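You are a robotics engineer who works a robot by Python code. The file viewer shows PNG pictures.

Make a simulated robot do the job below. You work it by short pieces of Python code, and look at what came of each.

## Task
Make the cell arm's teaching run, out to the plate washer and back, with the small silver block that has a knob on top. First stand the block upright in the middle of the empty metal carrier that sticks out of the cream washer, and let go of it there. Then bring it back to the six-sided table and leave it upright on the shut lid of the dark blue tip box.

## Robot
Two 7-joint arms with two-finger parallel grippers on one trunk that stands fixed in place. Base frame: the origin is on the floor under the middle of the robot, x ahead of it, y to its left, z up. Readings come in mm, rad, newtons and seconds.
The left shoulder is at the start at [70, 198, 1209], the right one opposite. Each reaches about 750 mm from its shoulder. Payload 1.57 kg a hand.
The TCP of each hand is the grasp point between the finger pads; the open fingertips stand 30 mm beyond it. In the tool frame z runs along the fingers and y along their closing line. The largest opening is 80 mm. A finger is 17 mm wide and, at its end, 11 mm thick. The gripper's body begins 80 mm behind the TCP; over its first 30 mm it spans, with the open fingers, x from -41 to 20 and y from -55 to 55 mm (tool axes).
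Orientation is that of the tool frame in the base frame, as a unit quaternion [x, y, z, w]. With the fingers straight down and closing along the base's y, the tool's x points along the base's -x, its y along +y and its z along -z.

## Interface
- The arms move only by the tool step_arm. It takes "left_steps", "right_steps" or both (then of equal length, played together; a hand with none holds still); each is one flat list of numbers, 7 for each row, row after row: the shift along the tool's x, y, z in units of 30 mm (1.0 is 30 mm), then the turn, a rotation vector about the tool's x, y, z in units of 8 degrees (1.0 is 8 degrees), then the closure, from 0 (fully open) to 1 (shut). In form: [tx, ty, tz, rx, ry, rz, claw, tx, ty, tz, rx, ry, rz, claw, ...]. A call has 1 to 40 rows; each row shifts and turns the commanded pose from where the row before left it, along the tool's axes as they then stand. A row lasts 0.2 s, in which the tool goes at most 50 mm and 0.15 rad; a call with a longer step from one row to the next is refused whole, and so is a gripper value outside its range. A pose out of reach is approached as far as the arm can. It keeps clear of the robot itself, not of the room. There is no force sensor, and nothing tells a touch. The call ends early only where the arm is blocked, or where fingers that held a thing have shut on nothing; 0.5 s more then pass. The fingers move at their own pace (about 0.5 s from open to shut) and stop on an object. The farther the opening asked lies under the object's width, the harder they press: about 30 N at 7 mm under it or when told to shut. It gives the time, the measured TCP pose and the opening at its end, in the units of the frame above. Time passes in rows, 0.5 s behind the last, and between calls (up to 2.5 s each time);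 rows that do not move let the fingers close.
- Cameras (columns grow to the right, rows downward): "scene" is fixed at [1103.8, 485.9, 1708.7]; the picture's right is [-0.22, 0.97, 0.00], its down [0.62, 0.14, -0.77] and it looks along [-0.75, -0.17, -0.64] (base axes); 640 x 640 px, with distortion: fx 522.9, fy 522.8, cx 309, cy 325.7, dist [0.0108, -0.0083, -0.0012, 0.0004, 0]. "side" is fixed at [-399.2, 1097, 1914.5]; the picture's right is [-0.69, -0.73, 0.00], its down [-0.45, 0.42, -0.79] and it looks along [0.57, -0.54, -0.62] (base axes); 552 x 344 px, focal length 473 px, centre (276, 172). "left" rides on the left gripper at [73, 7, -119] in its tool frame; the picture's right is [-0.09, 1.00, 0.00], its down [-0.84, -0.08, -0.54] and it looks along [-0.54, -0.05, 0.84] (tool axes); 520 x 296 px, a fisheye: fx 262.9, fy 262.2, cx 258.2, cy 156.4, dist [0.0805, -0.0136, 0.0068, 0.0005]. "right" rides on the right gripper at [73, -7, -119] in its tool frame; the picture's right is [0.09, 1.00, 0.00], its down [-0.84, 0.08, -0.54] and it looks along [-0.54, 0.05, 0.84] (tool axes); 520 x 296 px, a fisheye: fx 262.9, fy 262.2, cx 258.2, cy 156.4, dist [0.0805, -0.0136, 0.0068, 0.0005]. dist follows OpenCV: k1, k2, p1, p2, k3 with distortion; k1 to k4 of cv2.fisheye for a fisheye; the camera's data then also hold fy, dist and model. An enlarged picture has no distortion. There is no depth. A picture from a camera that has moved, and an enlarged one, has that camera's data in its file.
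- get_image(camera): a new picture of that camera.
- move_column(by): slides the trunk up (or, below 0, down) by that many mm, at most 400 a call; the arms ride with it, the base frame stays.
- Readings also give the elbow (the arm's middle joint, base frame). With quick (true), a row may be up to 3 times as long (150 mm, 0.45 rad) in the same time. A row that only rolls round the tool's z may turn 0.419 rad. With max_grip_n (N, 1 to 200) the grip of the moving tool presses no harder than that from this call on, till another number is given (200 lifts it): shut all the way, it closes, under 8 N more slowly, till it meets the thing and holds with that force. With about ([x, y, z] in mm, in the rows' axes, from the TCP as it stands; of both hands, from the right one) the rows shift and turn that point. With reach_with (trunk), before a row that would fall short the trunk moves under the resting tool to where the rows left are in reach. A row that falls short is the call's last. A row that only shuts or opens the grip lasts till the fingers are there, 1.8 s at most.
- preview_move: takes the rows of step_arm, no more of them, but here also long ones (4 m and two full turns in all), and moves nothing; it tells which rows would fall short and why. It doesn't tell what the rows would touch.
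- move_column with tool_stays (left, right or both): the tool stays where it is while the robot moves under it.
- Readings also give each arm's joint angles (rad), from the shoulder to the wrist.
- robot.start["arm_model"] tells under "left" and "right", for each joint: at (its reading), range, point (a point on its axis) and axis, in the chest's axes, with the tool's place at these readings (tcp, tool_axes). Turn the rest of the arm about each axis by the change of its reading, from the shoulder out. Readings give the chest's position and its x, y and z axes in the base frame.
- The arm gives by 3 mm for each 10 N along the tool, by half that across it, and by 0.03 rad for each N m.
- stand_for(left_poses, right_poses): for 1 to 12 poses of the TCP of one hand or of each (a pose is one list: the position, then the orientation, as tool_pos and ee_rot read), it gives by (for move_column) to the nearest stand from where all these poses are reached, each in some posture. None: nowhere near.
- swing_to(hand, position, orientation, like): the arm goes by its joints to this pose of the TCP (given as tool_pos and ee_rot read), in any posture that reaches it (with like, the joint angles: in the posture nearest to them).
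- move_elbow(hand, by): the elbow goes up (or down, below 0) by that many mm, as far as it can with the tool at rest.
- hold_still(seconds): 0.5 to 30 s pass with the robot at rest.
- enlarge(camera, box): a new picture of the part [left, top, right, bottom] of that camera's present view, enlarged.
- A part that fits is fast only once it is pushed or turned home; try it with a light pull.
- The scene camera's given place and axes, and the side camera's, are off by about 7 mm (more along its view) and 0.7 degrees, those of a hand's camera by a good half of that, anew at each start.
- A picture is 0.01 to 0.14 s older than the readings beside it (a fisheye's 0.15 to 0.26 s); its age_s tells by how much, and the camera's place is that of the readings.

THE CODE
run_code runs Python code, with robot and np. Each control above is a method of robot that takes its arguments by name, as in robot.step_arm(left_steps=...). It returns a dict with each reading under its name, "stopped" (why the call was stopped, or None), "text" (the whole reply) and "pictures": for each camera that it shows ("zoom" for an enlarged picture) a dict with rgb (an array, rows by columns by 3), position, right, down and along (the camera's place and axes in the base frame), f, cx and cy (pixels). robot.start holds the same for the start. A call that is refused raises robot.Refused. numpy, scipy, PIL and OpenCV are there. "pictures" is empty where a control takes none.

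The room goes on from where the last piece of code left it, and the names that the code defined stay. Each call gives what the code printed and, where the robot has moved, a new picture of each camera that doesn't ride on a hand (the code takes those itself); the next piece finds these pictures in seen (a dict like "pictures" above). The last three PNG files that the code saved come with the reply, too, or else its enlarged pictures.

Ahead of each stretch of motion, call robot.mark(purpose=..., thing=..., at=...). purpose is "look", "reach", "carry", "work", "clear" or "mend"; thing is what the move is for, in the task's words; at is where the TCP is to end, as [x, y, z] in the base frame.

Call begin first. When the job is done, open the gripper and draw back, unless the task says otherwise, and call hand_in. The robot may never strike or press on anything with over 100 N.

Request:
begin()

```text
The code runs in /workdir/runs/start0.
time: 0.0
left_tool_pos: [314.4, 441.5, 1215.7]
left_ee_rot: [0.0, 1.0, 0.0, 0.0]
left_grip_width: 80.1
left_joint angles: [0.541, 2.054, -0.082, 1.861, 2.138, -1.895, 0.23]
left_elbow: [34.5, 419.9, 1321.1]
right_tool_pos: [390.7, 14.5, 1254.2]
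right_ee_rot: [0.0, 1.0, 0.0, -0.001]
right_grip_width: 79.9
right_joint angles: [2.192, 0.222, -1.587, 1.131, -1.054, 1.922, -2.143]
right_elbow: [274.5, -225.7, 1353.2]
trunk travel left (down, up): [-782.0, 158.0]
chest position: [2.2, 1.3, 1209.7]
chest axes: [[1.0, 0.0004, -0.002], [-0.0004, 1.0, -0.0014], [0.002, 0.0014, 1.0]]
at 0 s; pictures: scene, side
```

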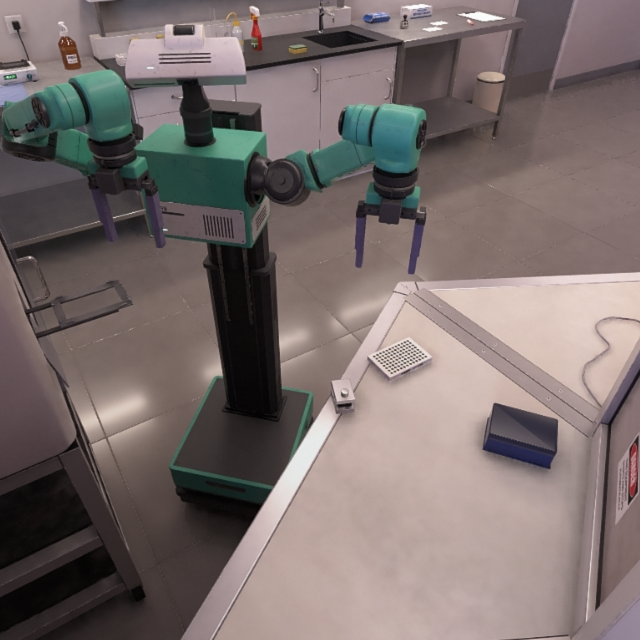

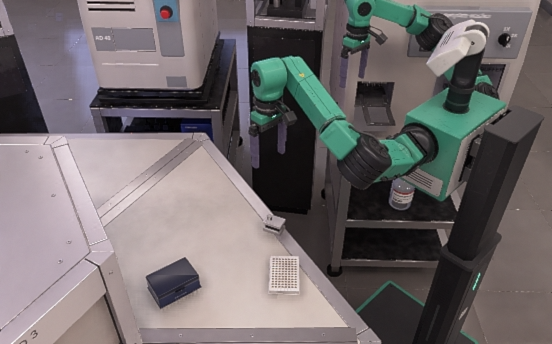

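```python
print(robot.start.keys())
print(robot.start['arm_model'])
from PIL import Image
P={}
def zoom(cam,box,name):
    r=robot.enlarge(camera=cam,box=box)
    p=r['pictures']['zoom']; P[name]=p
    Image.fromarray(np.array(p['rgb']).astype('uint8')).save(name+'.png')
    print(name,{k:v for k,v in p.items() if k!='rgb'},np.array(p['rgb']).shape)
    return p
zoom('scene',[300,350,400,450],'a')
zoom('scene',[10,240,150,380],'b')
zoom('side',[240,190,310,260],'c')
```

```text
dict_keys(['stopped', 'text', 'time', 'left_tool_pos', 'left_ee_rot', 'left_grip_width', 'left_joint angles', 'left_elbow', 'right_tool_pos', 'right_ee_rot', 'right_grip_width', 'right_joint angles', 'right_elbow', 'trunk travel left (down, up)', 'chest position', 'chest axes', 'pictures', 'arm_model'])
{'left': {'at': [0.5414, 2.05408, -0.08133, 1.86087, 2.13838, -1.89455, 0.23073], 'range': [[-1.15192, 2.96706], [-0.40143, 2.56563], [-2.56563, 2.56563], [0.03491, 2.51327], [-2.86234, 2.86234], [-2.00713, 2.00713], [-3.00197, 3.00197]], 'point': [[67.6, 131.9, 0.6], [67.6, 196.7, 0.7], [49.6, 263.0, 30.6], [32.3, 418.8, 113.0], [117.1, 422.8, 156.5], [309.0, 436.6, 218.9], [309.2, 436.7, 163.9]], 'axis': [[0.0, -1.0, -0.0014], [0.856, -0.0007, 0.517], [0.2403, -0.8849, -0.399], [0.3867, 0.4643, -0.7968], [-0.9219, 0.2175, -0.3207], [-0.2284, -0.9736, -0.0035], [-0.0034, -0.0028, 1.0]], 'slides': [False, False, False, False, False, False, False], 'tcp': [309.7, 437.2, 8.9], 'tool_axes': [[-1.0, -0.0002, -0.0034], [-0.0002, 1.0, 0.0028], [0.0034, 0.0028, -1.0]]}, 'right': {'at': [2.19178, 0.22235, -1.5865, 1.13115, -1.05366, 1.92213, -2.14309], 'range': [[-1.15192, 2.96706], [-0.40143, 2.56563], [-2.56563, 2.56563], [0.03491, 2.51327], [-2.86234, 2.86234], [-2.00713, 2.00713], [-3.00197, 3.00197]],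 'point': [[67.6, -135.2, 0.3], [67.6, -200.0, 0.2], [127.0, -216.6, 42.8], [270.8, -228.2, 145.5], [334.8, -173.4, 190.2], [384.9, 10.6, 257.6], [385.1, 10.7, 202.6]], 'axis': [[0.0, -1.0, -0.0014], [0.5835, 0.0011, -0.8121], [0.7921, -0.2213, 0.5688], [-0.5806, 0.0143, 0.8141], [0.5075, 0.7882, 0.3482], [-0.8405, 0.5419, -0.0015], [0.0036, 0.0028, -1.0]], 'slides': [False, False, False, False, False, False, False], 'tcp': [385.7, 11.1, 47.7], 'tool_axes': [[-1.0, 0.0004, -0.0036], [0.0004, 1.0, 0.0028], [0.0036, 0.0028, -1.0]]}}
a {'position': array([1103.8,  485.9, 1708.7]), 'right': array([-0.2222,  0.975 ,  0.    ]), 'down': array([ 0.6237,  0.1421, -0.7686]), 'along': array([-0.7494, -0.1708, -0.6397]), 'f': 3345.0, 'cx': 57.7, 'cy': -155.9, 'age_s': 0.089} (640, 640, 3)
b {'position': array([1103.8,  485.9, 1708.7]), 'right': array([-0.2222,  0.975 ,  0.    ]), 'down': array([ 0.6237,  0.1421, -0.7686]), 'along': array([-0.7494, -0.1708, -0.6397]), 'f': 2390.7, 'cx': 1365.3, 'cy': 391.0, 'age_s': 0.089} (640, 640, 3)
c {'position': array([-399.2, 1097. , 1914.5]), 'right': array([-0.6856, -0.7279,  0.    ]), 'down': array([-0.4497,  0.4235, -0.7864]), 'along': array([ 0.5725, -0.5392, -0.6177]), 'f': 2322.3, 'cx': 280.9, 'cy': -88.5, 'age_s': 0.05} (344, 552, 3)
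at 0 s; pictures: a.png, b.png, c.png
```

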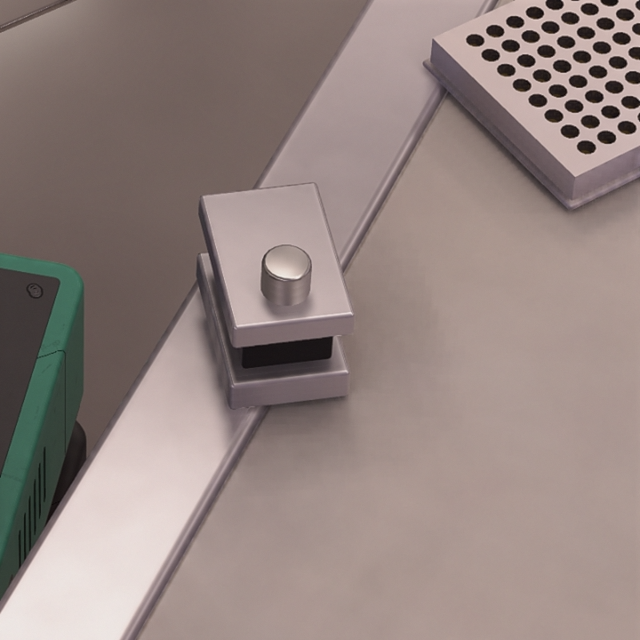

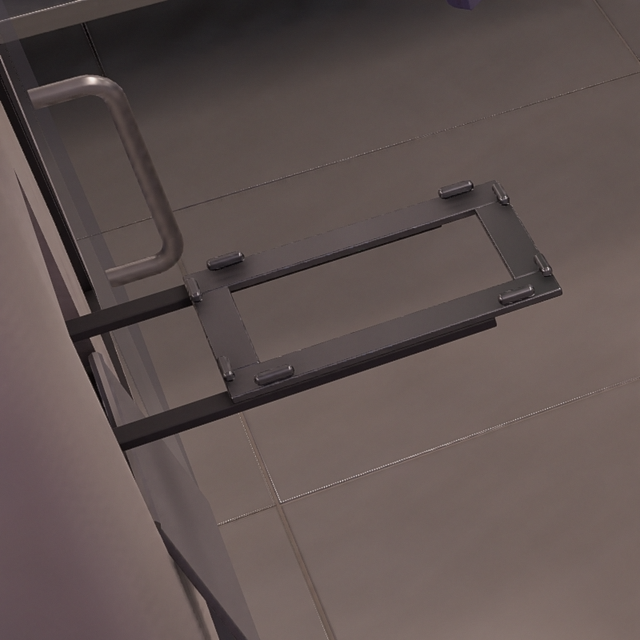

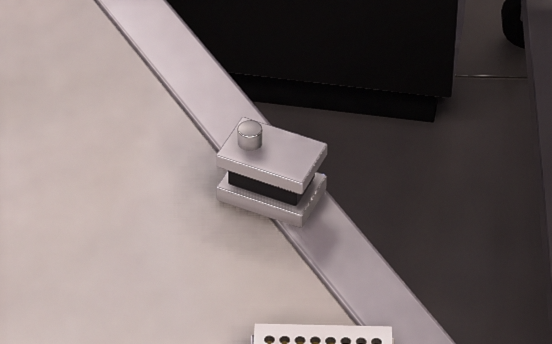

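```python
zoom('side',[330,65,420,140],'d')
zoom('scene',[465,385,575,495],'e')
zoom('side',[130,245,220,320],'f')
```

```text
d {'position': array([-399.2, 1097. , 1914.5]), 'right': array([-0.6856, -0.7279,  0.    ]), 'down': array([-0.4497,  0.4235, -0.7864]), 'along': array([ 0.5725, -0.5392, -0.6177]), 'f': 2167.5, 'cx': -178.1, 'cy': 490.8, 'age_s': 0.05} (344, 552, 3)
e {'position': array([1103.8,  485.9, 1708.7]), 'right': array([-0.2222,  0.975 ,  0.    ]), 'down': array([ 0.6237,  0.1421, -0.7686]), 'along': array([-0.7494, -0.1708, -0.6397]), 'f': 3043.2, 'cx': -905.3, 'cy': -345.1, 'age_s': 0.089} (640, 640, 3)
f {'position': array([-399.2, 1097. , 1914.5]), 'right': array([-0.6856, -0.7279,  0.    ]), 'down': array([-0.4497,  0.4235, -0.7864]), 'along': array([ 0.5725, -0.5392, -0.6177]), 'f': 2167.5, 'cx': 739.3, 'cy': -334.8, 'age_s': 0.05} (344, 552, 3)
at 0 s; pictures: d.png, e.png, f.png
```

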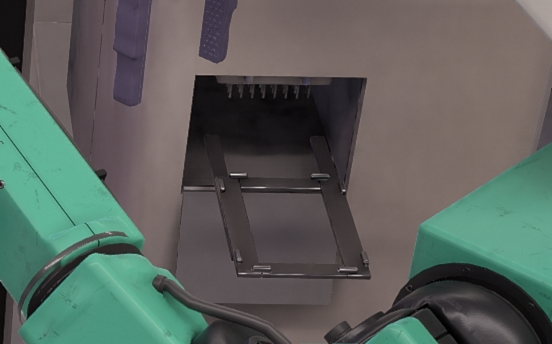

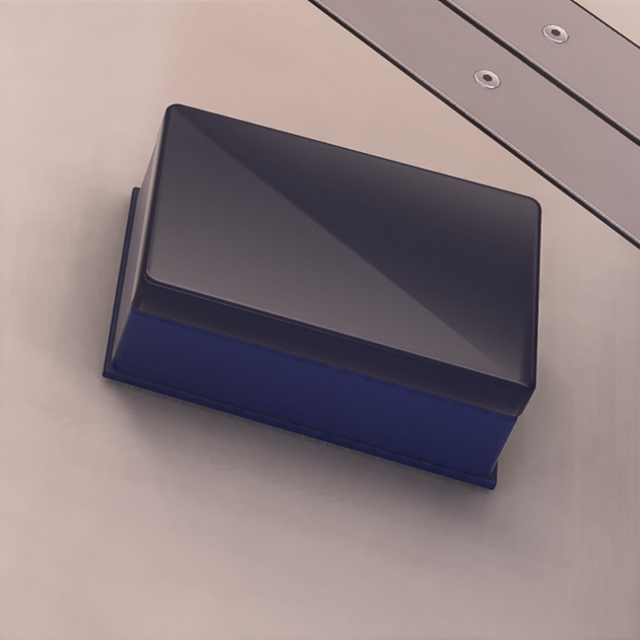

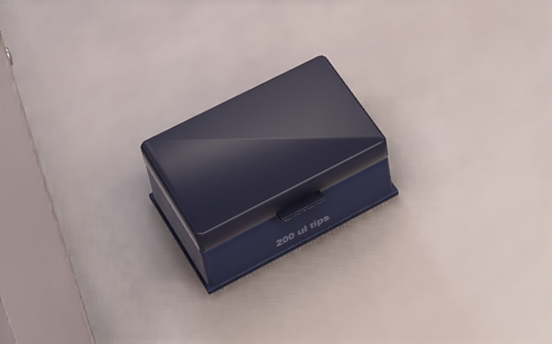

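```python
def shot(cam,name,sc=2):
    r=robot.get_image(camera=cam)
    p=r['pictures'][cam]; P[name]=p
    im=Image.fromarray(np.array(p['rgb']).astype('uint8'))
    im.resize((im.width*sc,im.height*sc),Image.LANCZOS).save(name+'.png')
    print(name,{k:v for k,v in p.items() if k!='rgb'},np.array(p['rgb']).shape)
    return p
shot('left','l0');shot('right','r0');shot('side','s0')
```

```text
l0 {'position': array([ 240.1,  446.4, 1334.1]), 'right': array([ 0.0919,  0.9958, -0.0011]), 'down': array([ 0.837 , -0.0767,  0.5417]), 'along': array([ 0.5393, -0.0507, -0.8406]), 'f': 262.9, 'cx': 258.2, 'cy': 156.4, 'fy': 262.2, 'dist': array([ 0.0805, -0.0136,  0.0068,  0.0005]), 'model': 'fisheye', 'age_s': 0.213} (296, 520, 3)
r0 {'position': array([ 317. ,    7.7, 1375.3]), 'right': array([-0.0918,  0.9957, -0.001 ]), 'down': array([0.837 , 0.0777, 0.5416]), 'along': array([ 0.5394,  0.0489, -0.8405]), 'f': 262.9, 'cx': 258.2, 'cy': 156.4, 'fy': 262.2, 'dist': array([ 0.0805, -0.0136,  0.0068,  0.0005]), 'model': 'fisheye', 'age_s': 0.229} (296, 520, 3)
s0 {'position': array([-399.2, 1097. , 1914.5]), 'right': array([-0.6856, -0.7279,  0.    ]), 'down': array([-0.4497,  0.4235, -0.7864]), 'along': array([ 0.5725, -0.5392, -0.6177]), 'f': 472.6, 'cx': 276.0, 'cy': 172.0, 'age_s': 0.05} (344, 552, 3)
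at 0 s; pictures: l0.png, r0.png, s0.png
```

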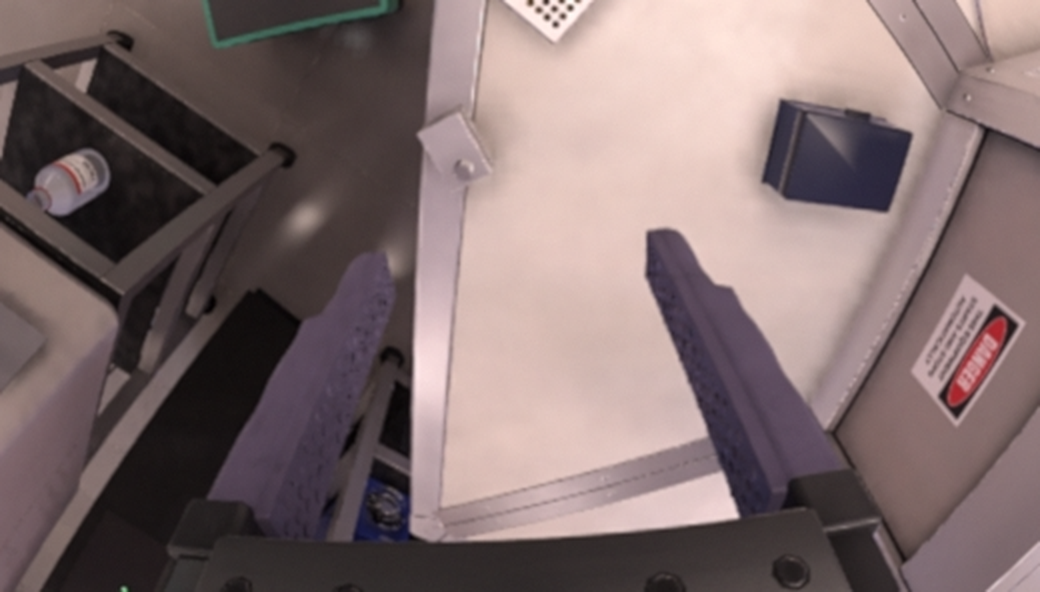

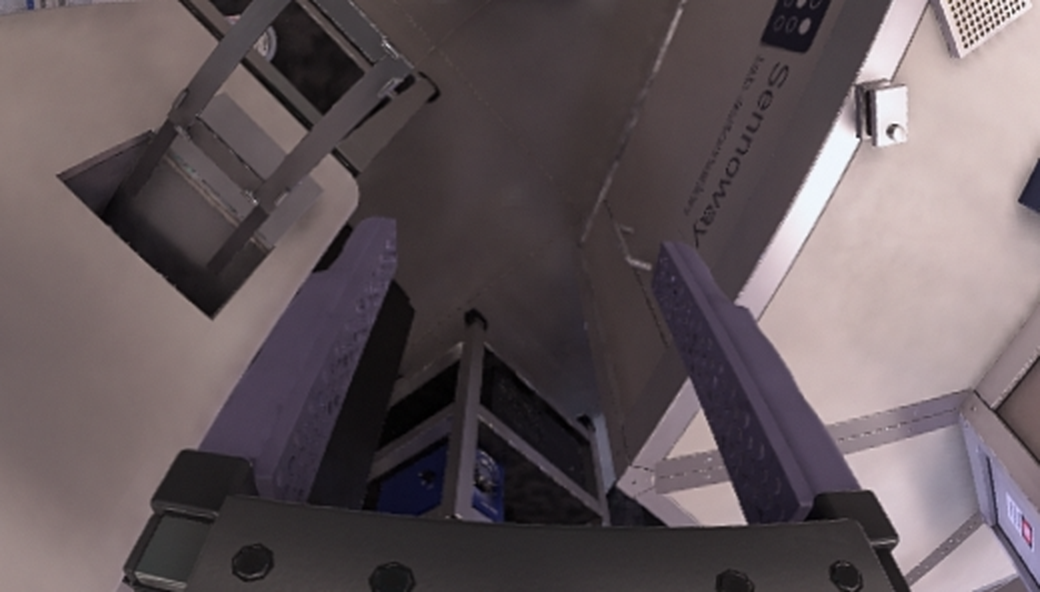

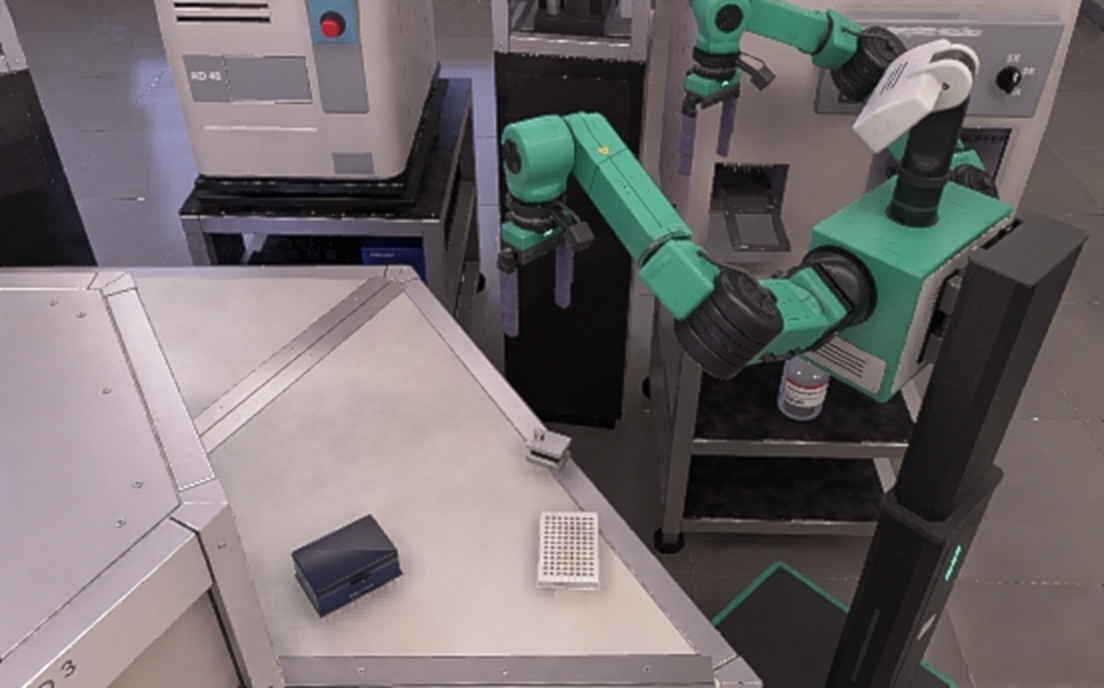

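```python
zoom('left',[188,48,268,100],'g')
zoom('right',[400,30,480,85],'h')
zoom('right',[20,0,260,165],'i')
import cv2
def ray(p,uv):
    u,v=uv
    if p.get('model')=='fisheye':
        K=np.array([[p['f'],0,p['cx']],[0,p['fy'],p['cy']],[0,0,1.]])
        x,y=cv2.fisheye.undistortPoints(np.array([[[u,v]]],float),K,np.array(p['dist'],float))[0,0]
    elif p.get('dist') is not None:
        K=np.array([[p['f'],0,p['cx']],[0,p.get('fy',p['f']),p['cy']],[0,0,1.]])
        x,y=cv2.undistortPoints(np.array([[[u,v]]],float),K,np.array(p['dist'],float))[0,0]
    else:
        x=(u-p['cx'])/p['f'];y=(v-p['cy'])/p['f']
    d=np.array(p['along'])+x*np.array(p['right'])+y*np.array(p['down'])
    return np.array(p['position'],float),d/np.linalg.norm(d)
def tri(*obs):
    A=np.zeros((3,3));b=np.zeros(3);rs=[]
    for n,uv in obs:
        o,d=ray(P[n],uv);M=np.eye(3)-np.outer(d,d);A+=M;b+=M@o;rs.append((o,M))
    X=np.linalg.solve(A,b)
    return X.round(1),[round(float(np.linalg.norm(M@(X-o))),1) for o,M in rs]
def atz(n,uv,z):
    o,d=ray(P[n],uv);return (o+d*(z-o[2])/d[2]).round(1)
print('knob',tri(('a',(287,262)),('c',(250,128))))
for a,c in [((201,197),(327,145)),((316,183),(303,183)),((353,316),(217,152)),((234,331),(244,117))]:
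    print(tri(('a',a),('c',c)))
print('carrier')
for a,c in [((497,181),(370,277)),((563,290),(238,276)),((476,208),(343,263)),((516,278),(259,263)),((230,290),(321,193)),((259,362),(243,193))]:
    print(tri(('b',a),('d',c)))
print('box')
for a,c in [((168,102),(388,140)),((543,199),(198,238)),((533,389),(140,143)),((145,278),(323,54))]:
    print(tri(('e',a),('f',c)))
```

```text
g {'position': array([ 240.1,  446.4, 1334.1]), 'right': array([ 0.0919,  0.9958, -0.0011]), 'down': array([ 0.837 , -0.0767,  0.5417]), 'along': array([ 0.5393, -0.0507, -0.8406]), 'f': 1604.9, 'cx': 456.9, 'cy': 788.4, 'age_s': 0.213} (520, 520, 3)
h {'position': array([ 317. ,    7.7, 1375.3]), 'right': array([-0.0918,  0.9957, -0.001 ]), 'down': array([0.837 , 0.0777, 0.5416]), 'along': array([ 0.5394,  0.0489, -0.8405]), 'f': 976.7, 'cx': -582.2, 'cy': 721.5, 'age_s': 0.229} (520, 520, 3)
i {'position': array([ 317. ,    7.7, 1375.3]), 'right': array([-0.0918,  0.9957, -0.001 ]), 'down': array([0.837 , 0.0777, 0.5416]), 'along': array([ 0.5394,  0.0489, -0.8405]), 'f': 390.0, 'cx': 516.9, 'cy': 421.8, 'age_s': 0.229} (520, 520, 3)
knob (array([373.2, 394.8, 925.5]), [0.7, 0.7])
(array([339.3, 361. , 912.8]), [1.1, 1.1])
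(array([324.8, 396.3, 913.8]), [0.3, 0.3])
(array([380.4, 417.1, 914.1]), [0.2, 0.2])
(array([393.6, 381.6, 912.1]), [0.4, 0.4])
carrier
(array([ 298.3, -110.1, 1067.7]), [4.5, 4.5])
(array([ 365.7,  -42.5, 1066.1]), [3.9, 3.9])
(array([ 321.4, -108.2, 1069.2]), [3.9, 3.9])
(array([ 364.6,  -65.3, 1068. ]), [3.9, 3.9])
(array([ 397.6, -186.1, 1064.9]), [4.4, 4.4])
(array([ 439.9, -144.5, 1064.3]), [5.2, 5.2])
box
(array([335.2, 686.7, 923.7]), [1.7, 1.7])
(array([351.8, 805. , 923.9]), [2.8, 2.8])
(array([432.7, 792.5, 923. ]), [2.3, 2.3])
(array([415.4, 676.3, 923.8]), [1.6, 1.6])
at 0 s; pictures: g.png, h.png, i.png
```

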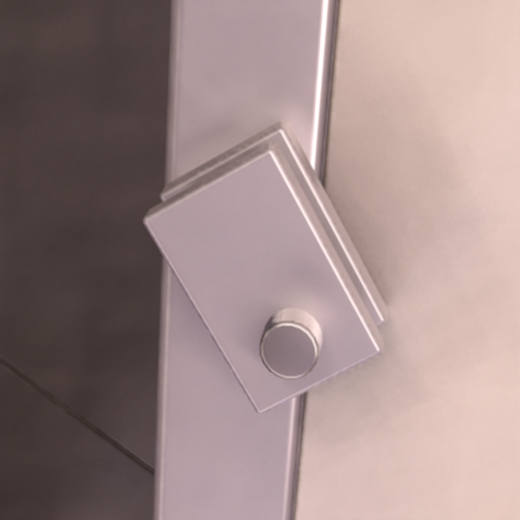

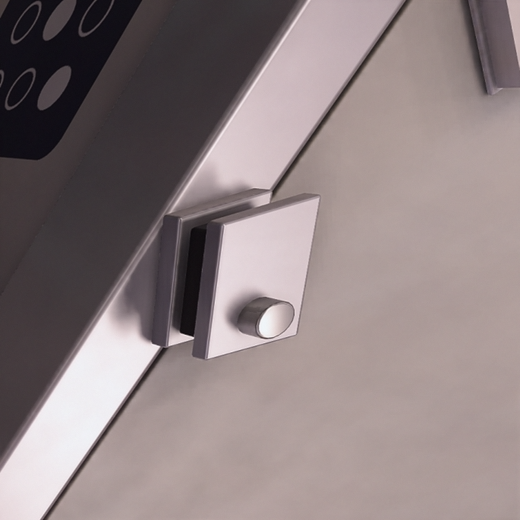

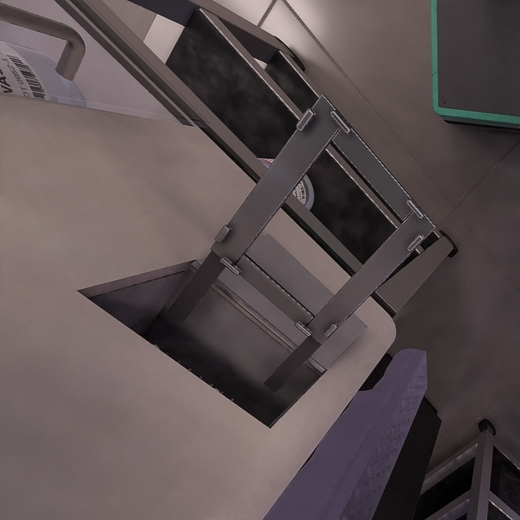

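```python
zoom('right',[70,0,220,125],'j')
zoom('scene',[45,270,140,340],'k')
zoom('side',[350,95,405,130],'m')
```

```text
j {'position': array([ 317. ,    7.7, 1375.3]), 'right': array([-0.0918,  0.9957, -0.001 ]), 'down': array([0.837 , 0.0777, 0.5416]), 'along': array([ 0.5394,  0.0489, -0.8405]), 'f': 662.8, 'cx': 617.1, 'cy': 556.9, 'age_s': 0.229} (520, 520, 3)
k {'position': array([1103.8,  485.9, 1708.7]), 'right': array([-0.2222,  0.975 ,  0.    ]), 'down': array([ 0.6237,  0.1421, -0.7686]), 'along': array([-0.7494, -0.1708, -0.6397]), 'f': 3530.3, 'cx': 1779.7, 'cy': 458.9, 'age_s': 0.089} (640, 640, 3)
m {'position': array([-399.2, 1097. , 1914.5]), 'right': array([-0.6856, -0.7279,  0.    ]), 'down': array([-0.4497,  0.4235, -0.7864]), 'along': array([ 0.5725, -0.5392, -0.6177]), 'f': 4644.6, 'cx': -721.6, 'cy': 756.8, 'age_s': 0.05} (344, 552, 3)
at 0 s; pictures: j.png, k.png, m.png
```

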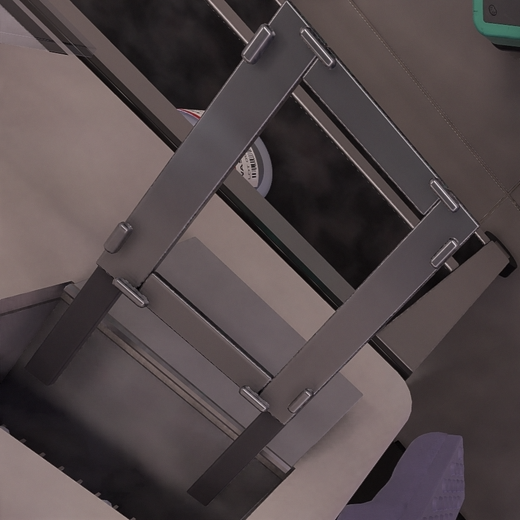

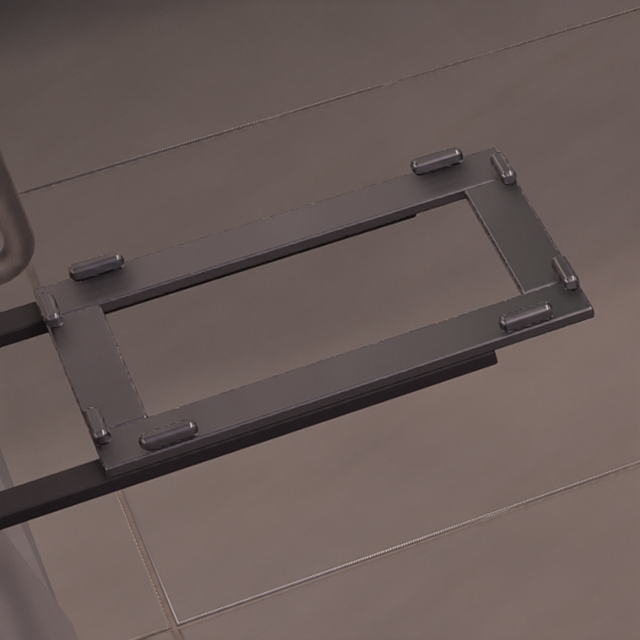

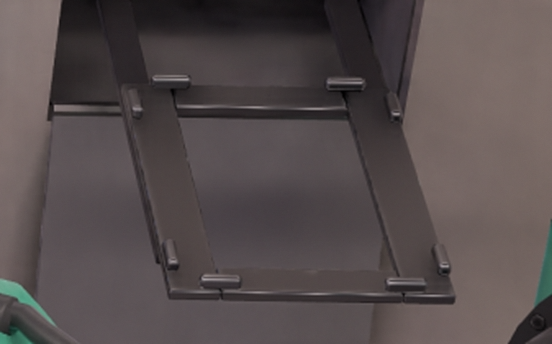

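```python
from scipy.optimize import least_squares
from scipy.spatial.transform import Rotation as R
camof=dict(a='scene',b='scene',e='scene',k='scene',c='side',d='side',f='side',m='side',g='left',l0='left',h='right',i='right',j='right',r0='right')
OBS={
'knob':[('a',(287,262)),('c',(250,128)),('g',(289,350)),('h',(276,320))],
'B1':[('a',(200,196)),('c',(328,145)),('g',(143,220)),('h',(220,223))],
'B2':[('a',(317,182)),('c',(303,184)),('g',(272,149)),('h',(320,195))],
'B3':[('a',(354,317)),('c',(216,153)),('g',(381,350)),('h',(297,334))],
'B4':[('a',(233,332)),('c',(244,117)),('g',(259,413)),('h',(206,359))],
'CO1':[('k',(497,148)),('m',(455,295)),('j',(287,1))],
'CO2':[('k',(594,308)),('m',(168,292)),('j',(479,225))],
'CI1':[('k',(464,190)),('m',(398,270)),('j',(303,78))],
'CI2':[('k',(524,293)),('m',(215,269)),('j',(422,217))],
'CI3':[('k',(146,417)),('m',(175,108)),('j',(272,378))],
'CI4':[('k',(101,305)),('m',(347,110)),('j',(153,271))],
'CO3':[('k',(105,469)),('m',(121,85)),('j',(284,424))],
'X1':[('e',(168,102)),('f',(388,140)),('l0',(402,53))],
'X2':[('e',(543,199)),('f',(198,238)),('l0',(456,65.5))],
'X3':[('e',(533,389)),('f',(140,143)),('l0',(444.5,105.5))],
'X4':[('e',(145,278)),('f',(323,54)),('l0',(391.5,99.5))],
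}
def campose(n,dl):
    p=P[n];Rm=np.array([p['right'],p['down'],p['along']]).T
    return np.array(p['position'])+Rm@dl[:3],Rm@R.from_rotvec(dl[3:]).as_matrix()
def locdir(n,uv):
    p=P[n];Rm=np.array([p['right'],p['down'],p['along']]).T
    return np.linalg.solve(Rm,ray(p,uv)[1])
cams=['scene','side','left','right']
sig={'scene':[5,5,8]+[0.008]*3,'side':[5,5,8]+[0.008]*3,'left':[2.5,2.5,3]+[0.005]*3,'right':[2.5,2.5,3]+[0.005]*3}
def BA(OBS):
    names=list(OBS)
    x0=np.concatenate([np.zeros(24)]+[tri(*OBS[n])[0] for n in names])
    L={n:[(pn,locdir(pn,uv)) for pn,uv in OBS[n]] for n in names}
    def res(x):
        r=[x[6*i:6*i+6]/sig[c] for i,c in enumerate(cams)]
        for j,n in enumerate(names):
            X=x[24+3*j:27+3*j]
            for pn,d in L[n]:
                i=cams.index(camof[pn]);o,Rm=campose(pn,x[6*i:6*i+6])
                q=np.linalg.solve(Rm,X-o);q/=np.linalg.norm(q)
                s=max((1.0 if P[pn].get('model') else 1.5)/P[pn]['f'],0.0005)
                r.append((q-d/np.linalg.norm(d))/s)
        return np.concatenate(r)
    s=least_squares(res,x0,loss='soft_l1')
    D={c:s.x[6*i:6*i+6] for i,c in enumerate(cams)}
    return {n:s.x[24+3*j:27+3*j] for j,n in enumerate(names)},D,s
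X,D,s=BA(OBS)
np.set_printoptions(precision=3,suppress=True)
print(s.cost);print(D)
for n in X:print(n,X[n].round(1))
dist=lambda a,b:round(float(np.linalg.norm(X[a]-X[b])),1)
for a,b in [('B1','B2'),('B2','B3'),('B3','B4'),('B4','B1'),('CO1','CO2'),('CO2','CO3'),('CI1','CI2'),('CI2','CI3'),('CI3','CI4'),('CI4','CI1'),('X1','X2'),('X2','X3')]:
    v=X[b]-X[a];print(a,b,dist(a,b),round(np.degrees(np.arctan2(v[1],v[0])),1))
```

```text
10.911452600090186
{'scene': array([-0.094, -0.506, 17.769, -0.004, -0.003, -0.002]), 'side': array([ 0.442,  2.322, -5.431, -0.002,  0.006,  0.001]), 'left': array([-0.104,  0.687, -2.198, -0.   , -0.001,  0.003]), 'right': array([-0.243,  0.603,  2.865,  0.001, -0.   , -0.002])}
knob [367.2 389.3 916.7]
B1 [333.3 354.8 903.8]
B2 [319.  391.1 904.5]
B3 [373.6 412.5 904. ]
B4 [388.  376.4 903.5]
CO1 [ 290.4 -117.6 1058.2]
CO2 [ 358.7  -48.7 1057.8]
CI1 [ 313.2 -116.1 1058.2]
CI2 [ 357.3  -72.4 1058.1]
CI3 [ 434.4 -149.4 1057.7]
CI4 [ 390.2 -192.8 1057.7]
CO3 [ 457.7 -147.5 1057.8]
X1 [329.6 681.3 914.9]
X2 [346.4 799.8 915.7]
X3 [426.8 787.3 915.6]
X4 [410.  670.9 916.1]
B1 B2 39.0 111.5
B2 B3 58.6 21.4
B3 B4 38.8 -68.3
B4 B1 58.8 -158.4
CO1 CO2 97.1 45.2
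CO2 CO3 139.9 -45.0
CI1 CI2 62.0 44.8
CI2 CI3 109.0 -45.0
CI3 CI4 61.9 -135.5
CI4 CI1 108.7 135.1
X1 X2 119.7 81.9
X2 X3 81.4 -8.8
at 0 s; pictures: none, as the robot has not moved
```

```python
zoom('side',[320,0,552,150],'n')
zoom('scene',[0,40,300,340],'o')
zoom('scene',[0,200,280,480],'q')
```

```text
n {'position': array([-399.2, 1097. , 1914.5]), 'right': array([-0.686, -0.728,  0.   ]), 'down': array([-0.45 ,  0.423, -0.786]), 'along': array([ 0.573, -0.539, -0.618]), 'f': 1083.8, 'cx': -81.0, 'cy': 394.5, 'age_s': 0.05} (344, 552, 3)
o {'position': array([1103.8,  485.9, 1708.7]), 'right': array([-0.222,  0.975,  0.   ]), 'down': array([ 0.624,  0.142, -0.769]), 'along': array([-0.749, -0.171, -0.64 ]), 'f': 1117.8, 'cx': 659.2, 'cy': 608.5, 'age_s': 0.089} (640, 640, 3)
q {'position': array([1103.8,  485.9, 1708.7]), 'right': array([-0.222,  0.975,  0.   ]), 'down': array([ 0.624,  0.142, -0.769]), 'along': array([-0.749, -0.171, -0.64 ]), 'f': 1195.4, 'cx': 705.7, 'cy': 286.9, 'age_s': 0.089} (640, 640, 3)
at 0 s; pictures: n.png, o.png, q.png
```

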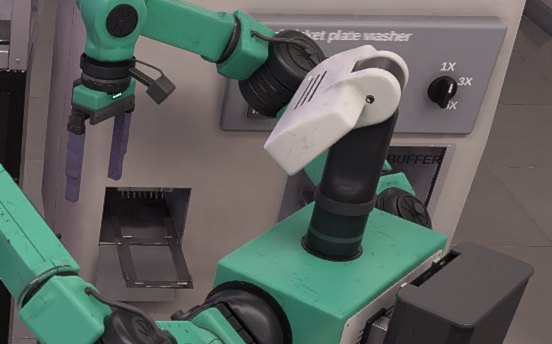

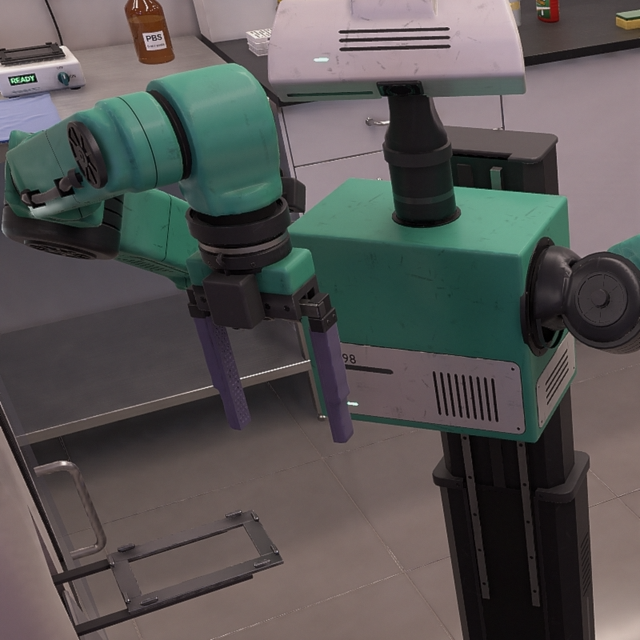

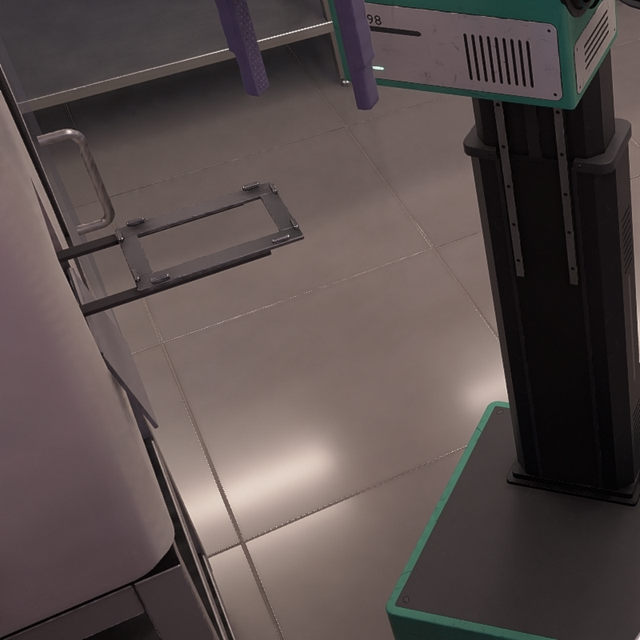

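```python
camof.update(n='side',o='scene',q='scene',s0='side')
def cray(n,uv):
    o,Rm=campose(n,D[camof[n]]);d=Rm@locdir(n,uv);return o,d/np.linalg.norm(d)
def ctri(*obs):
    A=np.zeros((3,3));b=np.zeros(3);rs=[]
    for n,uv in obs:
        o,d=cray(n,uv);M=np.eye(3)-np.outer(d,d);A+=M;b+=M@o;rs.append((o,M))
    Xx=np.linalg.solve(A,b)
    return Xx.round(1),[round(float(np.linalg.norm(M@(Xx-o))),1) for o,M in rs]
def cplane(n,uv,nrm,c):
    o,d=cray(n,uv);nrm=np.array(nrm,float);return (o+d*(c-nrm@o)/(nrm@d)).round(1)
nW=np.array([-1,1,0])/2**.5
CC=np.mean([X['CI%d'%i] for i in (1,2,3,4)],0);print('carrier centre',CC,CC@nW)
for ob in [(('d',(194,75)),('i',(271,428))),(('d',(367,78)),('i',(77,291))),(('d',(182,190)),('i',(327,371))),(('d',(346,192)),('i',(195,260))),(('b',(110,277)),('i',(63,75)))]:
    p=ctri(*ob);print(p,p[0]@nW)
print('block base')
print(ctri(('a',(197,256)),('c',(327,175)),('g',(160,196)),('h',(179,217))))
print(ctri(('c',(302,216)),('g',(281,122)),('h',(272,190))))
print(ctri(('a',(230,388)),('h',(166,347))))
print('bottom',ctri(('a',(230,407)),('h',(153,343))))
print(ctri(('a',(349,373)),('c',(217,185)),('g',(385,319))))
print('bottom',ctri(('a',(349,394)),('c',(218,199))))
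print('box base',ctri(('e',(496,489)),('f',(150,197))),ctri(('e',(134,188)),('f',(398,191))))
cW=-470
for nm,uv in dict(knob=(440,92),panelTR=(503,17),panelBR=(470,134),panelBL=(221,129),bufTR=(455,145),edge=(520,0)).items():
    print(nm,cplane('n',uv,nW,cW))
```

```text
carrier centre [ 373.783 -132.69  1057.916] -358.1307223689837
(array([ 503. , -166.5, 1122.6]), [0.0, 0.0]) -473.4079900043935
(array([ 408.7, -263.9, 1121.2]), [0.4, 0.4]) -475.60002102607183
(array([ 501.6, -165.4, 1020.9]), [1.0, 1.0]) -471.6402230514272
(array([ 407.5, -259.4, 1020.9]), [0.2, 0.2]) -471.5695123733085
(array([ 288.1, -361.9,  958.8]), [0.9, 0.9]) -459.61940777125585
block base
(array([333.8, 354.7, 876.2]), [0.1, 0.2, 0.2, 0.0])
(array([318.9, 390.9, 875.9]), [0.3, 1.0, 0.8])
(array([388.2, 376.5, 877. ]), [0.3, 0.3])
bottom (array([388.2, 376.5, 867.5]), [0.0, 0.0])
(array([373.5, 412.4, 877.4]), [0.4, 0.6, 0.7])
bottom (array([372.9, 412.6, 866.3]), [0.3, 0.3])
box base (array([428.5, 789.6, 866.3]), [0.3, 0.3]) (array([328.7, 680.2, 868.5]), [0.3, 0.3])
knob [ 168.6 -496.1 1284.5]
panelTR [ 130.1 -534.5 1394.5]
panelBR [ 123.5 -541.2 1219.8]
panelBL [ 385.9 -278.8 1222.5]
bufTR [ 135.3 -529.4 1201.8]
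edge [ 119.2 -545.4 1418.2]
at 0 s; pictures: none, as the robot has not moved
```

```python
AM=robot.start['arm_model']
ST=robot.start
def fk(hand,q,st=None):
    st=st or ST
    m=AM[hand];pts=np.array(m['point']+[m['tcp']],float);ax=np.array(m['axis'],float);T=np.array(m['tool_axes'],float)
    for i in range(7):
        Rm=R.from_rotvec(ax[i]/np.linalg.norm(ax[i])*(q[i]-m['at'][i])).as_matrix()
        pts[i+1:]=(pts[i+1:]-pts[i])@Rm.T+pts[i];ax[i+1:]=ax[i+1:]@Rm.T;T=T@Rm.T
    C=np.array(st['chest axes']);return pts@C+np.array(st['chest position']),(T@C).T
R0=R.from_quat([0,1,0,0])
def ori(head,tilt):
    # fingers lean outward along heading by tilt
    return R.from_euler('z',head,degrees=True)*R.from_euler('y',-tilt,degrees=True)*R0
print(ori(0,30).as_matrix())
def rowto(p0,r0,p1,r1,c):
    return list(r0.inv().apply(np.array(p1,float)-p0)/30)+list(np.degrees((r0.inv()*r1).as_rotvec())/8)+[c]
def cur(hand):
    return np.array(ST[hand+'_tool_pos'],float),R.from_quat(ST[hand+'_ee_rot'])
def prev(hand,poses):
    p,r=cur(hand);rows=[]
    for p1,r1 in poses:
        rows+=rowto(p,r,p1,r1,0);p,r=np.array(p1,float),r1
    return robot.preview_move(**{hand+'_steps':[float(x) for x in rows]})
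BC=np.mean([X['B%d'%i] for i in (1,2,3,4)],0);XC=np.mean([X['X%d'%i] for i in (1,2,3,4)],0);print(BC,XC)
for t in (0,20,25,30,35):
    poses=[([BC[0],BC[1],902],ori(21.5,t)),([CC[0],CC[1],1093],ori(11.3,t)),([XC[0],XC[1],950],ori(62,t))]
    print(t,robot.stand_for(left_poses=[[float(x) for x in list(p)+list(r.as_quat())] for p,r in poses])['text'])
    r=prev('left',[poses[0],([BC[0],BC[1],1130],ori(21.5,t)),poses[2]]);print(r['text'])
    r=prev('left',[poses[0],([BC[0],BC[1],1130],ori(21.5,t)),poses[1]]);print(r['text'])
print(r.keys())
```

```text
[[-0.866  0.     0.5  ]
 [ 0.     1.     0.   ]
 [-0.5    0.    -0.866]]
[353.487 383.703 903.986] [378.183 734.845 915.58 ]
0 by: None
left hand would fall short: row 3 (row 3: the arm is stretched; short by 90.0 mm and 0.157 rad; no clear posture reaches the last pose from here; with reach_with the robot looks for a place from which the rows are in reach)
left hand would fall short: row 3 (row 3: the arm would meet the other arm; short by 237.0 mm and 0.087 rad; another posture of the arm reaches the last pose; with reach_with the robot looks for a place from which the rows are in reach)
20 by: None
left hand would fall short: row 2 (row 2: joint 4 at its end (1 is at the shoulder); short by 158.0 mm and 0.0 rad; another posture of the arm reaches the last pose; with reach_with the robot looks for a place from which the rows are in reach)
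left hand would fall short: row 2, 3 (row 2: joint 4 at its end (1 is at the shoulder); short by 158.0 mm and 0.0 rad; another posture of the arm reaches the last pose; with reach_with the robot looks for a place from which the rows are in reach)
25 by: None
left hand would fall short: row 2, 3 (row 2: joint 2, 4 at its end (1 is at the shoulder); short by 149.0 mm and 0.0 rad; another posture of the arm reaches the last pose; with reach_with the robot looks for a place from which the rows are in reach)
left hand would fall short: row 2, 3 (row 2: joint 2, 4 at its end (1 is at the shoulder); short by 149.0 mm and 0.0 rad; another posture of the arm reaches the last pose; with reach_with the robot looks for a place from which the rows are in reach)
30 by: 0.0
left hand would fall short: row 1, 2, 3 (row 1: joint 4 at its end (1 is at the shoulder); short by 118.0 mm and 0.244 rad; another posture of the arm reaches the last pose; with reach_with the robot looks for a place from which the rows are in reach)
left hand would fall short: row 1, 2, 3 (row 1: joint 4 at its end (1 is at the shoulder); short by 118.0 mm and 0.244 rad; another posture of the arm reaches the last pose; with reach_with the robot looks for a place from which the rows are in reach)
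35 by: 0.0
left hand would fall short: row 1, 2, 3 (row 1: joint 2, 4 at its end (1 is at the shoulder); short by 136.0 mm and 0.314 rad; another posture of the arm reaches the last pose; with reach_with the robot looks for a place from which the rows are in reach)
left hand would fall short: row 1, 2, 3 (row 1: joint 2, 4 at its end (1 is at the shoulder); short by 136.0 mm and 0.314 rad; another posture of the arm reaches the last pose; with reach_with the robot looks for a place from which the rows are in reach)
dict_keys(['stopped', 'text', 'left hand would fall short', 'pictures'])
at 0 s; pictures: scene, side
```

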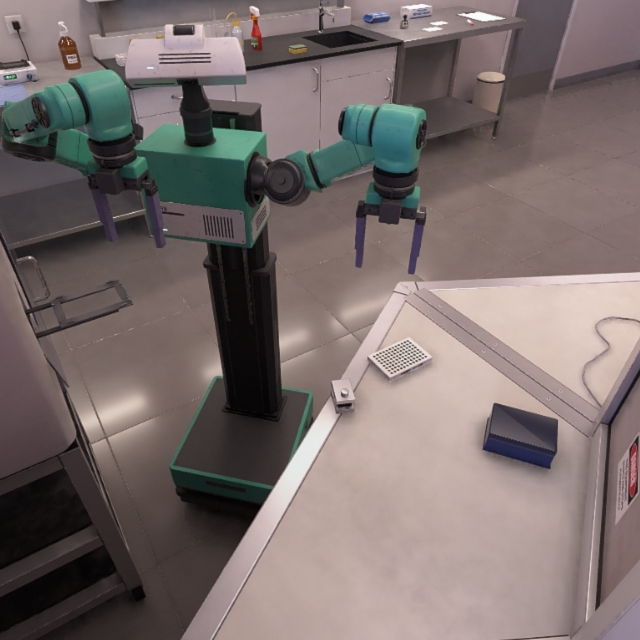

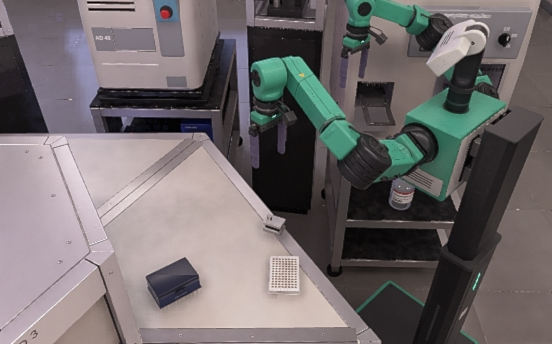

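```python
for h in ('left','right'):
    out=[]
    for q4 in np.linspace(0.035,2.513,11):
        q=list(AM[h]['at']);q[3]=q4;pts,T=fk(h,q);out.append((round(q4,2),round(np.linalg.norm(pts[5]-pts[1]))))
    print(h,out)
    print(fk(h,AM[h]['at'])[0].round())
def ik(hand,p,r,q0,w=0.02,st=None,elb=None):
    lo,hi=np.array(AM[hand]['range']).T
    def res(q):
        pts,T=fk(hand,q,st)
        e=[(pts[-1]-p)/10,(R.from_matrix(T)*r.inv()).as_rotvec()*20,w*(q-q0)]
        return np.concatenate(e)
    s=least_squares(res,np.clip(q0,lo+1e-3,hi-1e-3),bounds=(lo,hi))
    return s.x,np.linalg.norm(s.fun[:6])*10
rng=np.random.default_rng(0)
def allik(hand,p,r,n=25):
    lo,hi=np.array(AM[hand]['range']).T;S=[]
    for i in range(n):
        q,e=ik(hand,np.array(p,float),r,rng.uniform(lo,hi))
        if e<1:S.append(q)
    S.sort(key=lambda q:q[0])
    for q in S:
        pts,_=fk(hand,q);print(q.round(2),'elbow',pts[3].round(),'wrist',pts[5].round())
for nm,p,r in [('block0',[353,384,902],ori(21.5,0)),('block30',[353,384,902],ori(21.5,30)),('car0',[374,-133,1093],ori(11.3,0)),('car30',[374,-133,1093],ori(11.3,30)),('box30',[378,735,950],ori(62,30))]:
    print(nm);allik('left',p,r,14)
```

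```text
left [(np.float64(0.04), 540), (np.float64(0.28), 547), (np.float64(0.53), 546), (np.float64(0.78), 536), (np.float64(1.03), 519), (np.float64(1.27), 493), (np.float64(1.52), 460), (np.float64(1.77), 421), (np.float64(2.02), 374), (np.float64(2.27), 323), (np.float64(2.51), 267)]
[[  70.  133. 1210.]
 [  70.  198. 1210.]
 [  52.  264. 1240.]
 [  35.  420. 1322.]
 [ 119.  424. 1365.]
 [ 311.  438. 1427.]
 [ 312.  438. 1372.]
 [ 312.  439. 1217.]]
right [(np.float64(0.04), 538), (np.float64(0.28), 534), (np.float64(0.53), 522), (np.float64(0.78), 501), (np.float64(1.03), 474), (np.float64(1.27), 439), (np.float64(1.52), 397), (np.float64(1.77), 349), (np.float64(2.02), 297), (np.float64(2.27), 240), (np.float64(2.51), 180)]
[[  70. -134. 1210.]
 [  70. -199. 1210.]
 [ 129. -215. 1253.]
 [ 273. -227. 1355.]
 [ 337. -172. 1399.]
 [ 388.   12. 1467.]
 [ 388.   12. 1412.]
 [ 388.   13. 1257.]]
block0
[-0.6   2.52 -0.53  1.88 -0.3   0.45  3.  ] elbow [ 200.  354. 1357.] wrist [ 353.  384. 1112.]
[-0.28  1.8  -0.23  1.73 -1.4   1.04 -2.65] elbow [ 110.  443. 1252.] wrist [ 353.  384. 1112.]
[ 0.56 -0.27  0.75  1.82 -0.62 -2.01 -0.52] elbow [ 217.  150. 1012.] wrist [ 353.  384. 1112.]
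[ 0.68  1.66 -1.07  2.15  1.41 -1.21  0.92] elbow [  82.  449. 1216.] wrist [ 353.  384. 1112.]
[ 0.76  1.6  -1.1   1.72 -1.6   1.24 -2.64] elbow [  90.  449. 1207.] wrist [ 353.  384. 1112.]
[ 1.64  1.6  -1.96  1.72 -1.62  1.26 -2.64] elbow [  88.  449. 1201.] wrist [ 353.  384. 1112.]
[ 1.76 -0.36  2.11  1.73 -1.69 -1.09 -0.91] elbow [ 310.  132. 1242.] wrist [ 353.  384. 1112.]
[ 2.14 -0.05  2.57  1.77 -2.25 -0.67 -0.7 ] elbow [ 293.  200. 1325.] wrist [ 353.  384. 1112.]
[2.47 0.44 2.54 1.99 0.22 0.38 2.59] elbow [ 225.  318. 1367.] wrist [ 353.  384. 1112.]
block30
[-0.61  0.51  0.31  2.41  0.34 -1.38  0.55] elbow [ -31.  327. 1019.] wrist [ 255.  346. 1084.]
[-0.35  0.14  0.77  2.24 -2.68  1.52  3.  ] elbow [  4. 252. 973.] wrist [ 255.  345. 1084.]
[-0.26 -0.02  0.39  2.35  0.07 -1.58  0.03] elbow [ 31. 203. 962.] wrist [ 255.  346. 1084.]
[ 0.23  1.95 -0.81  2.15 -2.18  0.61 -1.91] elbow [  72.  438. 1285.] wrist [ 255.  345. 1084.]
[ 1.5   1.93 -2.22  2.42  0.43 -0.88  1.32] elbow [   1.  439. 1198.] wrist [ 255.  346. 1084.]
[ 1.84 -0.4   2.16  2.16 -0.9  -1.   -1.66] elbow [ 304.  122. 1258.] wrist [ 255.  345. 1084.]
[ 1.89 -0.4   2.52  2.43  2.69  1.    1.05] elbow [ 301.  115. 1262.] wrist [ 255.  346. 1084.]
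[ 1.89 -0.4   2.53  2.43  2.69  1.    1.05] elbow [ 301.  115. 1262.] wrist [ 255.  346. 1084.]
[ 2.66  0.7   2.41  2.24 -0.46 -0.39  3.  ] elbow [ 171.  373. 1360.] wrist [ 255.  345. 1084.]
[ 2.97  0.98  2.26  2.34  0.01 -0.49  2.26] elbow [ 108.  418. 1326.] wrist [ 255.  345. 1084.]
[ 2.97  0.98  2.26  2.34  0.01 -0.49  2.26] elbow [ 108.  418. 1326.] wrist [ 255.  345. 1084.]
car0
[ 1.43 -0.16 -1.15  1.56  1.41 -2.01  1.85] elbow [ 312.  134. 1186.] wrist [ 374. -133. 1303.]
[ 1.89 -0.06 -1.53  1.55  1.89 -1.59  1.82] elbow [ 305.  156. 1288.] wrist [ 374. -133. 1303.]
[ 1.91 -0.1  -1.69  1.12 -1.2   1.58 -1.74] elbow [ 302.  145. 1290.] wrist [ 374. -133. 1303.]
[ 1.92 -0.06 -1.57  1.55  1.92 -1.56  1.81] elbow [ 302.  155. 1296.] wrist [ 374. -133. 1303.]
car30
[ 1.98 -0.12 -1.65  1.86  1.49 -1.63  2.15] elbow [ 296.  142. 1305.] wrist [ 271. -154. 1275.]
[ 2.09 -0.13 -1.71  1.86  1.58 -1.53  2.16] elbow [ 283.  139. 1329.] wrist [ 271. -154. 1275.]
[ 2.23 -0.15 -1.77  1.86  1.68 -1.41  2.15] elbow [ 266.  133. 1353.] wrist [ 271. -154. 1275.]
[ 2.36 -0.23 -1.95  1.43 -1.23  1.29 -1.43] elbow [ 244.  116. 1371.] wrist [ 271. -154. 1275.]
[ 2.76 -0.4  -2.26  1.5  -0.66  0.97 -1.65] elbow [ 168.   81. 1409.] wrist [ 271. -154. 1275.]
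[ 2.81 -0.39 -2.    1.81  2.28 -0.93  1.93] elbow [ 153.   79. 1415.] wrist [ 271. -154. 1275.]
box30
[-0.89  2.03 -0.12  1.01  2.14 -0.52  0.7 ] elbow [ 170.  424. 1255.] wrist [ 329.  642. 1132.]
[-0.88  2.   -0.1   1.02  2.07 -0.53  0.73] elbow [ 165.  426. 1254.] wrist [ 329.  642. 1132.]
[ 0.41  1.01  0.18  0.91  0.54 -1.22  0.47] elbow [ 146.  412. 1103.] wrist [ 329.  642. 1132.]
[ 0.65  0.82  0.47  0.8   0.13 -1.26  0.25] elbow [ 187.  389. 1095.] wrist [ 329.  642. 1132.]
[ 0.85  0.71  0.73  0.71 -0.23 -1.22  0.1 ] elbow [ 216.  375. 1108.] wrist [ 329.  642. 1132.]
[ 0.86  0.7   0.75  0.7  -0.26 -1.21  0.09] elbow [ 218.  374. 1109.] wrist [ 329.  642. 1132.]
[ 1.21  0.63  1.31  0.56 -0.97 -1.04 -0.09] elbow [ 246.  367. 1151.] wrist [ 329.  642. 1132.]
[ 1.33  1.49 -1.68  1.05  1.34 -0.85  0.82] elbow [ 116.  445. 1195.] wrist [ 329.  642. 1132.]
[1.61 0.61 1.98 1.05 1.68 0.79 2.41] elbow [ 260.  362. 1206.] wrist [ 329.  642. 1132.]
[1.71 0.65 2.07 1.05 1.54 0.71 2.4 ] elbow [ 254.  369. 1222.] wrist [ 329.  642. 1132.]
[ 1.82  0.78  2.57  0.66 -2.72 -0.61  0.03] elbow [ 237.  384. 1228.] wrist [ 329.  642. 1132.]
at 0 s; pictures: none, as the robot has not moved
```

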